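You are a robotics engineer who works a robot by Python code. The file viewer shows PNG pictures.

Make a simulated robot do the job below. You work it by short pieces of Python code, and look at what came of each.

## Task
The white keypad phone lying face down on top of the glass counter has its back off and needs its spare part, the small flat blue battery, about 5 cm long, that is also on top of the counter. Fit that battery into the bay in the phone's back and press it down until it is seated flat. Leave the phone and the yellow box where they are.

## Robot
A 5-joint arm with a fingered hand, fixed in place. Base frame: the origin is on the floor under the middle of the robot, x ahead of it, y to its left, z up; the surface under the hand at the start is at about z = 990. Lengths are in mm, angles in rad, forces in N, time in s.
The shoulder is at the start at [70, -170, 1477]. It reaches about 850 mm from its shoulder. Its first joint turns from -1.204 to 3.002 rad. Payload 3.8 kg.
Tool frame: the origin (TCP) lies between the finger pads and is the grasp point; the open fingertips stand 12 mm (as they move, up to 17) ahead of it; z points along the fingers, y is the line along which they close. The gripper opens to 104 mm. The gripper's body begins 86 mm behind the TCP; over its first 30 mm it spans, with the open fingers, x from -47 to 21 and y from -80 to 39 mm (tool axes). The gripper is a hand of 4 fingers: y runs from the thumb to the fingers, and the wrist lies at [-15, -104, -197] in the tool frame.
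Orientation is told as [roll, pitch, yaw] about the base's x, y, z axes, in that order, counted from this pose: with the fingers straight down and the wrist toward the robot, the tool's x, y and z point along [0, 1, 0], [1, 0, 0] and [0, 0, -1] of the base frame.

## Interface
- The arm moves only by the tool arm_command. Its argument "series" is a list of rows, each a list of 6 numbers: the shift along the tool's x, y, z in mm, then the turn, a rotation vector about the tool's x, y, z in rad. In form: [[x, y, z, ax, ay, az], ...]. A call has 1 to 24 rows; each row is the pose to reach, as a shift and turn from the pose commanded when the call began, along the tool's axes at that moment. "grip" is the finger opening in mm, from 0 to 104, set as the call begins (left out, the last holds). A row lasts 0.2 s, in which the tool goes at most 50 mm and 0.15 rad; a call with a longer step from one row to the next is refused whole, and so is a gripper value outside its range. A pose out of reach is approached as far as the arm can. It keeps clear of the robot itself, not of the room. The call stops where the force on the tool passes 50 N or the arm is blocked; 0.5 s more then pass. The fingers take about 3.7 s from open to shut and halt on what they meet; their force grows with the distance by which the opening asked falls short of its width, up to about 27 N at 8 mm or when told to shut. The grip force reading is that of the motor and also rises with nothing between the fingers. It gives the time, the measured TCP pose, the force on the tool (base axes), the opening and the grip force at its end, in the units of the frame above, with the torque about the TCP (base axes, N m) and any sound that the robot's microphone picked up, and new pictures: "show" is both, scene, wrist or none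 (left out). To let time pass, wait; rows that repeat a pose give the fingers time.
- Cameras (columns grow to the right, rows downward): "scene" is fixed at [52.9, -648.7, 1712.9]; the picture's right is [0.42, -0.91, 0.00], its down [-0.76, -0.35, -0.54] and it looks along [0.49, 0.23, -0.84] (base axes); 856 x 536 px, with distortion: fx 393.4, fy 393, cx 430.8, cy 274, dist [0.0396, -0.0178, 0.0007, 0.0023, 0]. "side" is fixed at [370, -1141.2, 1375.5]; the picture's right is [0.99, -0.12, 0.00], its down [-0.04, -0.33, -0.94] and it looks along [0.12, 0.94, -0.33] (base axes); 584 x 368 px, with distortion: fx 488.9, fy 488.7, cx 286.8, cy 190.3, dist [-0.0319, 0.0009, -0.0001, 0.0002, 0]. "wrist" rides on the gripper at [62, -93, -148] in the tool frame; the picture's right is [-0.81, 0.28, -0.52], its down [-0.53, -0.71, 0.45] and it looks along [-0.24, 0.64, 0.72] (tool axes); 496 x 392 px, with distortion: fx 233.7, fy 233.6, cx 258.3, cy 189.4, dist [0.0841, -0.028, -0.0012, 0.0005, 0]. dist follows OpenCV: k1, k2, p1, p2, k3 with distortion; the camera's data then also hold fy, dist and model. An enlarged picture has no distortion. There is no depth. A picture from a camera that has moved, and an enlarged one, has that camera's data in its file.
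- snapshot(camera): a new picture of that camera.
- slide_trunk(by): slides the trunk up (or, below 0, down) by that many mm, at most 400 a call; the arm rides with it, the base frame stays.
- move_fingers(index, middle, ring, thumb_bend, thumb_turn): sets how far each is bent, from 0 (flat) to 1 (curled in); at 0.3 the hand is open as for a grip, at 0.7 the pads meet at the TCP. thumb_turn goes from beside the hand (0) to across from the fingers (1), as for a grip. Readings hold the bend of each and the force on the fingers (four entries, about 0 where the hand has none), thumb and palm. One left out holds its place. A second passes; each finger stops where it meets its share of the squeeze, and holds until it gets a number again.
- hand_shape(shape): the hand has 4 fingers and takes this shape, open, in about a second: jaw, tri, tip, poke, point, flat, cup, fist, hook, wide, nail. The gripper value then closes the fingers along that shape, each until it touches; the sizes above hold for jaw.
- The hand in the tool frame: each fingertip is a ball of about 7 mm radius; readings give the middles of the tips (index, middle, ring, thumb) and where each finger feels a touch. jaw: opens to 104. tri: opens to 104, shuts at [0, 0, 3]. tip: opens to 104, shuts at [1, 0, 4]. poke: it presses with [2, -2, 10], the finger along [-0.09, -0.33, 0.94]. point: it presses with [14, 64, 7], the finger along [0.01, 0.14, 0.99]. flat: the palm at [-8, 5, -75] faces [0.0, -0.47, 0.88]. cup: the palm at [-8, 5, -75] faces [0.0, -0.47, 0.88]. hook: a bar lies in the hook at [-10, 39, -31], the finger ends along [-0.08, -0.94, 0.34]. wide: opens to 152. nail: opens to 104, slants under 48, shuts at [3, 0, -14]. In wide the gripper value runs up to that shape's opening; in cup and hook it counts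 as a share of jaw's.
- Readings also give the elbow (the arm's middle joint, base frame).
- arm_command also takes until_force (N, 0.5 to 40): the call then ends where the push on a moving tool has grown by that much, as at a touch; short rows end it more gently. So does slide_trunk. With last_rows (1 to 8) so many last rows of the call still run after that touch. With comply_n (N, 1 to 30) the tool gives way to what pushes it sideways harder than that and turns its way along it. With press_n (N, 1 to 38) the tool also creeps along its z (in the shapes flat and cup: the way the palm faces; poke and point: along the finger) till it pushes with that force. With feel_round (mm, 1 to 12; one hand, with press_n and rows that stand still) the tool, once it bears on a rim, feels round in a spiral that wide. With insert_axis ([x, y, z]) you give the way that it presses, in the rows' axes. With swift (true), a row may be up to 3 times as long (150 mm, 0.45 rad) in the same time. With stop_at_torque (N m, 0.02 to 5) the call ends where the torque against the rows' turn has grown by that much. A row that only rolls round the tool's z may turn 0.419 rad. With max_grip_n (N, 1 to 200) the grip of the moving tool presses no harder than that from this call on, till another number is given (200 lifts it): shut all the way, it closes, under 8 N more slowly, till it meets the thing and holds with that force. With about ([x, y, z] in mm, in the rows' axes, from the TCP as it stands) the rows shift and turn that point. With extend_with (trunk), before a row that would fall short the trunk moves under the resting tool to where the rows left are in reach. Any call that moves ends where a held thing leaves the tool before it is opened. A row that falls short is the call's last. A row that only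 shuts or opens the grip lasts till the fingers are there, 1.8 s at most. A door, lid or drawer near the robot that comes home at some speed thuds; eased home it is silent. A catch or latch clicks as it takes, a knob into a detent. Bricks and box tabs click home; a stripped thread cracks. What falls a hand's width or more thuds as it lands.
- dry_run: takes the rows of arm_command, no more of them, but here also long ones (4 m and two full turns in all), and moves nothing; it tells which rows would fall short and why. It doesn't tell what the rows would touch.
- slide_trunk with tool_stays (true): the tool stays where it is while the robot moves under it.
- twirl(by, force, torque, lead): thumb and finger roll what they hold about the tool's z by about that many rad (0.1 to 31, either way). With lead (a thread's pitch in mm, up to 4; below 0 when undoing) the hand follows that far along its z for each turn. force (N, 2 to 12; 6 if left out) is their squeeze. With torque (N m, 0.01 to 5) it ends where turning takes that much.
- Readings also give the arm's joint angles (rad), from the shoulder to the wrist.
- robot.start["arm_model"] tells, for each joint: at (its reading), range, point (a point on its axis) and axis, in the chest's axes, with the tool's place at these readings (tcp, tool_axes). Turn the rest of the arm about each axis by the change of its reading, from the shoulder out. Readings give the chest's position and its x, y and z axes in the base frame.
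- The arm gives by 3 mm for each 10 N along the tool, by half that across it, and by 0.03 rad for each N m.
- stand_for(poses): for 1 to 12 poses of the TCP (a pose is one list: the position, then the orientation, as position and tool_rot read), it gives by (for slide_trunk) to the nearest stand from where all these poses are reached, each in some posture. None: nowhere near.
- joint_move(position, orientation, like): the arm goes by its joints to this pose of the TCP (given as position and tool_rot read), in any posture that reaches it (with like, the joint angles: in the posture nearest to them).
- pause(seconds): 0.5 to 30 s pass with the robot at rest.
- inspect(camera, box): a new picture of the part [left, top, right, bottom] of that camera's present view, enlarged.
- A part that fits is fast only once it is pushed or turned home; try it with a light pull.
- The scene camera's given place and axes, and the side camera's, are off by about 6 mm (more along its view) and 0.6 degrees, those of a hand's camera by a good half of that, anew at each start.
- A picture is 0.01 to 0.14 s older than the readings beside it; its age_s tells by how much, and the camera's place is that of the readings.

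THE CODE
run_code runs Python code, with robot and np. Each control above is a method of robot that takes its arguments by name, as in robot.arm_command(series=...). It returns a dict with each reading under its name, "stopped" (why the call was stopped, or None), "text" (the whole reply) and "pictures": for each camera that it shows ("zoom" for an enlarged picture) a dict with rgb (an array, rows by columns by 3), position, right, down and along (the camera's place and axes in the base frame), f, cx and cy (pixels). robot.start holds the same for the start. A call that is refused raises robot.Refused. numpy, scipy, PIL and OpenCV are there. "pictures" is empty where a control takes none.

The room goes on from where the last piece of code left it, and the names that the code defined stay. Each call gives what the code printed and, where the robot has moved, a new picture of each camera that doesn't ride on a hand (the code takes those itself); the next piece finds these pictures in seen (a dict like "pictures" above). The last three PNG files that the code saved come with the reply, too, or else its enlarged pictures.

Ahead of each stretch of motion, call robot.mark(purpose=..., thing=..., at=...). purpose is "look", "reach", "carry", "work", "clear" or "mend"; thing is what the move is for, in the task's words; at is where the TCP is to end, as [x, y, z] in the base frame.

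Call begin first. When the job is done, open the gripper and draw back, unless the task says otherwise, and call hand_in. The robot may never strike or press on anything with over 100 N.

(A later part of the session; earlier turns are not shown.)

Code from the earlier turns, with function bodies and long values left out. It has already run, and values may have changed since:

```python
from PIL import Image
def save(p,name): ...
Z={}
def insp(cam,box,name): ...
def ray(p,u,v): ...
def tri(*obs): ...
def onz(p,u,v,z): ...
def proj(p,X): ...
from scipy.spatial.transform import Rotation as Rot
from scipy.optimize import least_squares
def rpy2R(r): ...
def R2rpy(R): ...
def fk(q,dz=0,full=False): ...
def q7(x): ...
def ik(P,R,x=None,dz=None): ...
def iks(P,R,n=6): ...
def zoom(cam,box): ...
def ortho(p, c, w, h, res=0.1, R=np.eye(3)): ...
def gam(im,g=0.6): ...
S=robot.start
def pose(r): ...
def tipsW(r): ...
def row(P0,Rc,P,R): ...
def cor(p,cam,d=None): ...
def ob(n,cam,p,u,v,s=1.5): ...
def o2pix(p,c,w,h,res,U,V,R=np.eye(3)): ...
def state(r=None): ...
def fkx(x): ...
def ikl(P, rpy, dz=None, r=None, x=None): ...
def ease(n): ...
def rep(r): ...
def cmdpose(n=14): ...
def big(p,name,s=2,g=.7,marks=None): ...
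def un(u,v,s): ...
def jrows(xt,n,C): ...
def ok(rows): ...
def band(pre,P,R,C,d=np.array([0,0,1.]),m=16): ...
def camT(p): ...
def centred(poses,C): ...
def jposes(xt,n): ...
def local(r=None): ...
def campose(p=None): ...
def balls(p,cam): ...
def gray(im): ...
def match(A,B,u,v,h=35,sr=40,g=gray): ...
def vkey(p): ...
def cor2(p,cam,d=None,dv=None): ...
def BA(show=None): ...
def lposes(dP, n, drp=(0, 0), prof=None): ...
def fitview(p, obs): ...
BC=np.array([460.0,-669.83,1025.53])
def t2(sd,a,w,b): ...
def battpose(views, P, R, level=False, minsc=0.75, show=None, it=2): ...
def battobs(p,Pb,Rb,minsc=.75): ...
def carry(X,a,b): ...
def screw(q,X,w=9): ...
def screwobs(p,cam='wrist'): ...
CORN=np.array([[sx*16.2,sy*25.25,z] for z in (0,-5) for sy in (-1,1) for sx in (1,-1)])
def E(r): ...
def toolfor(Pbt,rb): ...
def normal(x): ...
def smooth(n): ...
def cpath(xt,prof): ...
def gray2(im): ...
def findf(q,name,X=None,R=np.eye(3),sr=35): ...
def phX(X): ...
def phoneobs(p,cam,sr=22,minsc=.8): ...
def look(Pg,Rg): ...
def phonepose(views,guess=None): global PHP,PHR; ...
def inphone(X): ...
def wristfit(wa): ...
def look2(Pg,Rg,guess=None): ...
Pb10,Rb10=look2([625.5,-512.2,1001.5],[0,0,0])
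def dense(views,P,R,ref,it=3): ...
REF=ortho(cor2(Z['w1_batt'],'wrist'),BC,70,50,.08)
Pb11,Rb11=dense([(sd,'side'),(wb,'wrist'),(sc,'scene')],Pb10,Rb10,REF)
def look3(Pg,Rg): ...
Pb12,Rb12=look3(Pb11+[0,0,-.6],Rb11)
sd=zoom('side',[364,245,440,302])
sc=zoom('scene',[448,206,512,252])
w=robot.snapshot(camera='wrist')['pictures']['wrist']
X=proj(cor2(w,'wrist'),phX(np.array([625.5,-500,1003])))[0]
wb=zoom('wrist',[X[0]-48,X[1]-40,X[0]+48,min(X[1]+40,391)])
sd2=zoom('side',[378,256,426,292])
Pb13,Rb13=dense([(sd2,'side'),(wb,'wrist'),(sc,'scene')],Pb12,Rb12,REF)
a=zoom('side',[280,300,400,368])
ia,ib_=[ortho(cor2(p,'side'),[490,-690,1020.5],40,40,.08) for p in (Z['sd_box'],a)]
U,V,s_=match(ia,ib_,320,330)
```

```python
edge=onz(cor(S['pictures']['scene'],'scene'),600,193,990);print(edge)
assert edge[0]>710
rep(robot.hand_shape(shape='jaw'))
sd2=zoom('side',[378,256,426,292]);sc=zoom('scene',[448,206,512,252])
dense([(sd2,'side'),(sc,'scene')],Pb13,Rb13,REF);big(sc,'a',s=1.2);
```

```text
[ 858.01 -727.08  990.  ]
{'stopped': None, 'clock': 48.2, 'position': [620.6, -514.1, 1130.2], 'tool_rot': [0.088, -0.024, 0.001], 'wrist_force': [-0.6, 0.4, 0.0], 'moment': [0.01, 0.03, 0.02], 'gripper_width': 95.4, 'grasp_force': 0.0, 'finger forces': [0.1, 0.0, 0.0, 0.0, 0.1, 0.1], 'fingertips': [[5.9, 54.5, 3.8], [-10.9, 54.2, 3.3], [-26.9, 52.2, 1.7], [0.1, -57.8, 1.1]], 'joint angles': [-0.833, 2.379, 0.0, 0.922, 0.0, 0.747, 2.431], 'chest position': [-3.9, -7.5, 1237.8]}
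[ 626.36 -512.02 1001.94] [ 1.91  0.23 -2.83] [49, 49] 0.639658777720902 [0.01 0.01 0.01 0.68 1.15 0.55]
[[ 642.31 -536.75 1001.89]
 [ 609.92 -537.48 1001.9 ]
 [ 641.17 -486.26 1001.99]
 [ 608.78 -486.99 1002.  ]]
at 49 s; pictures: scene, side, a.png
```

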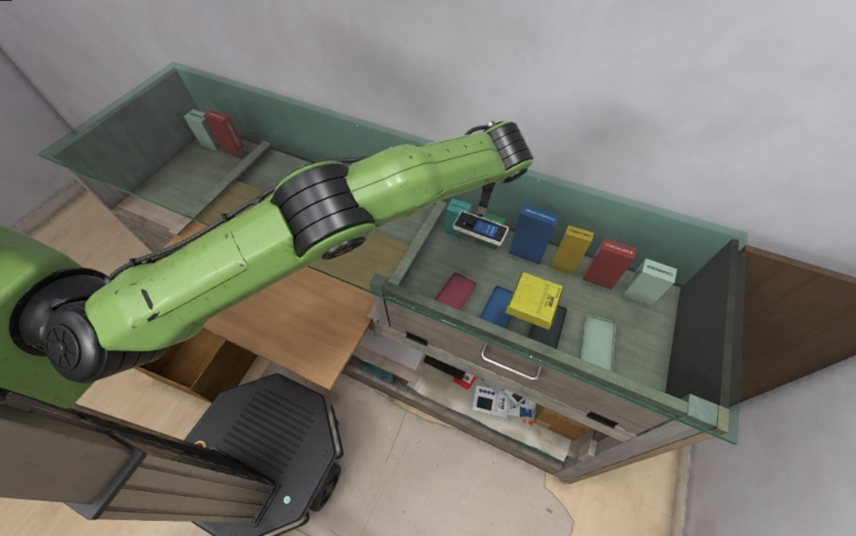

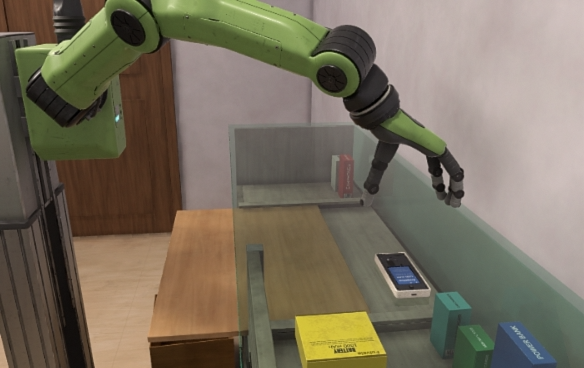

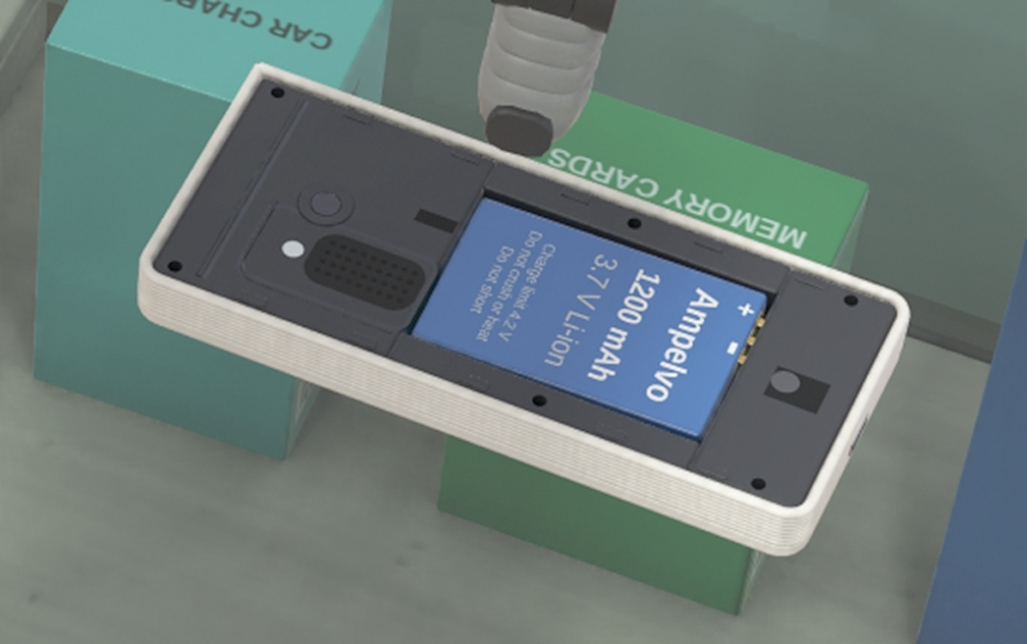

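Request:
hand_in()

```text
Handed in.
```

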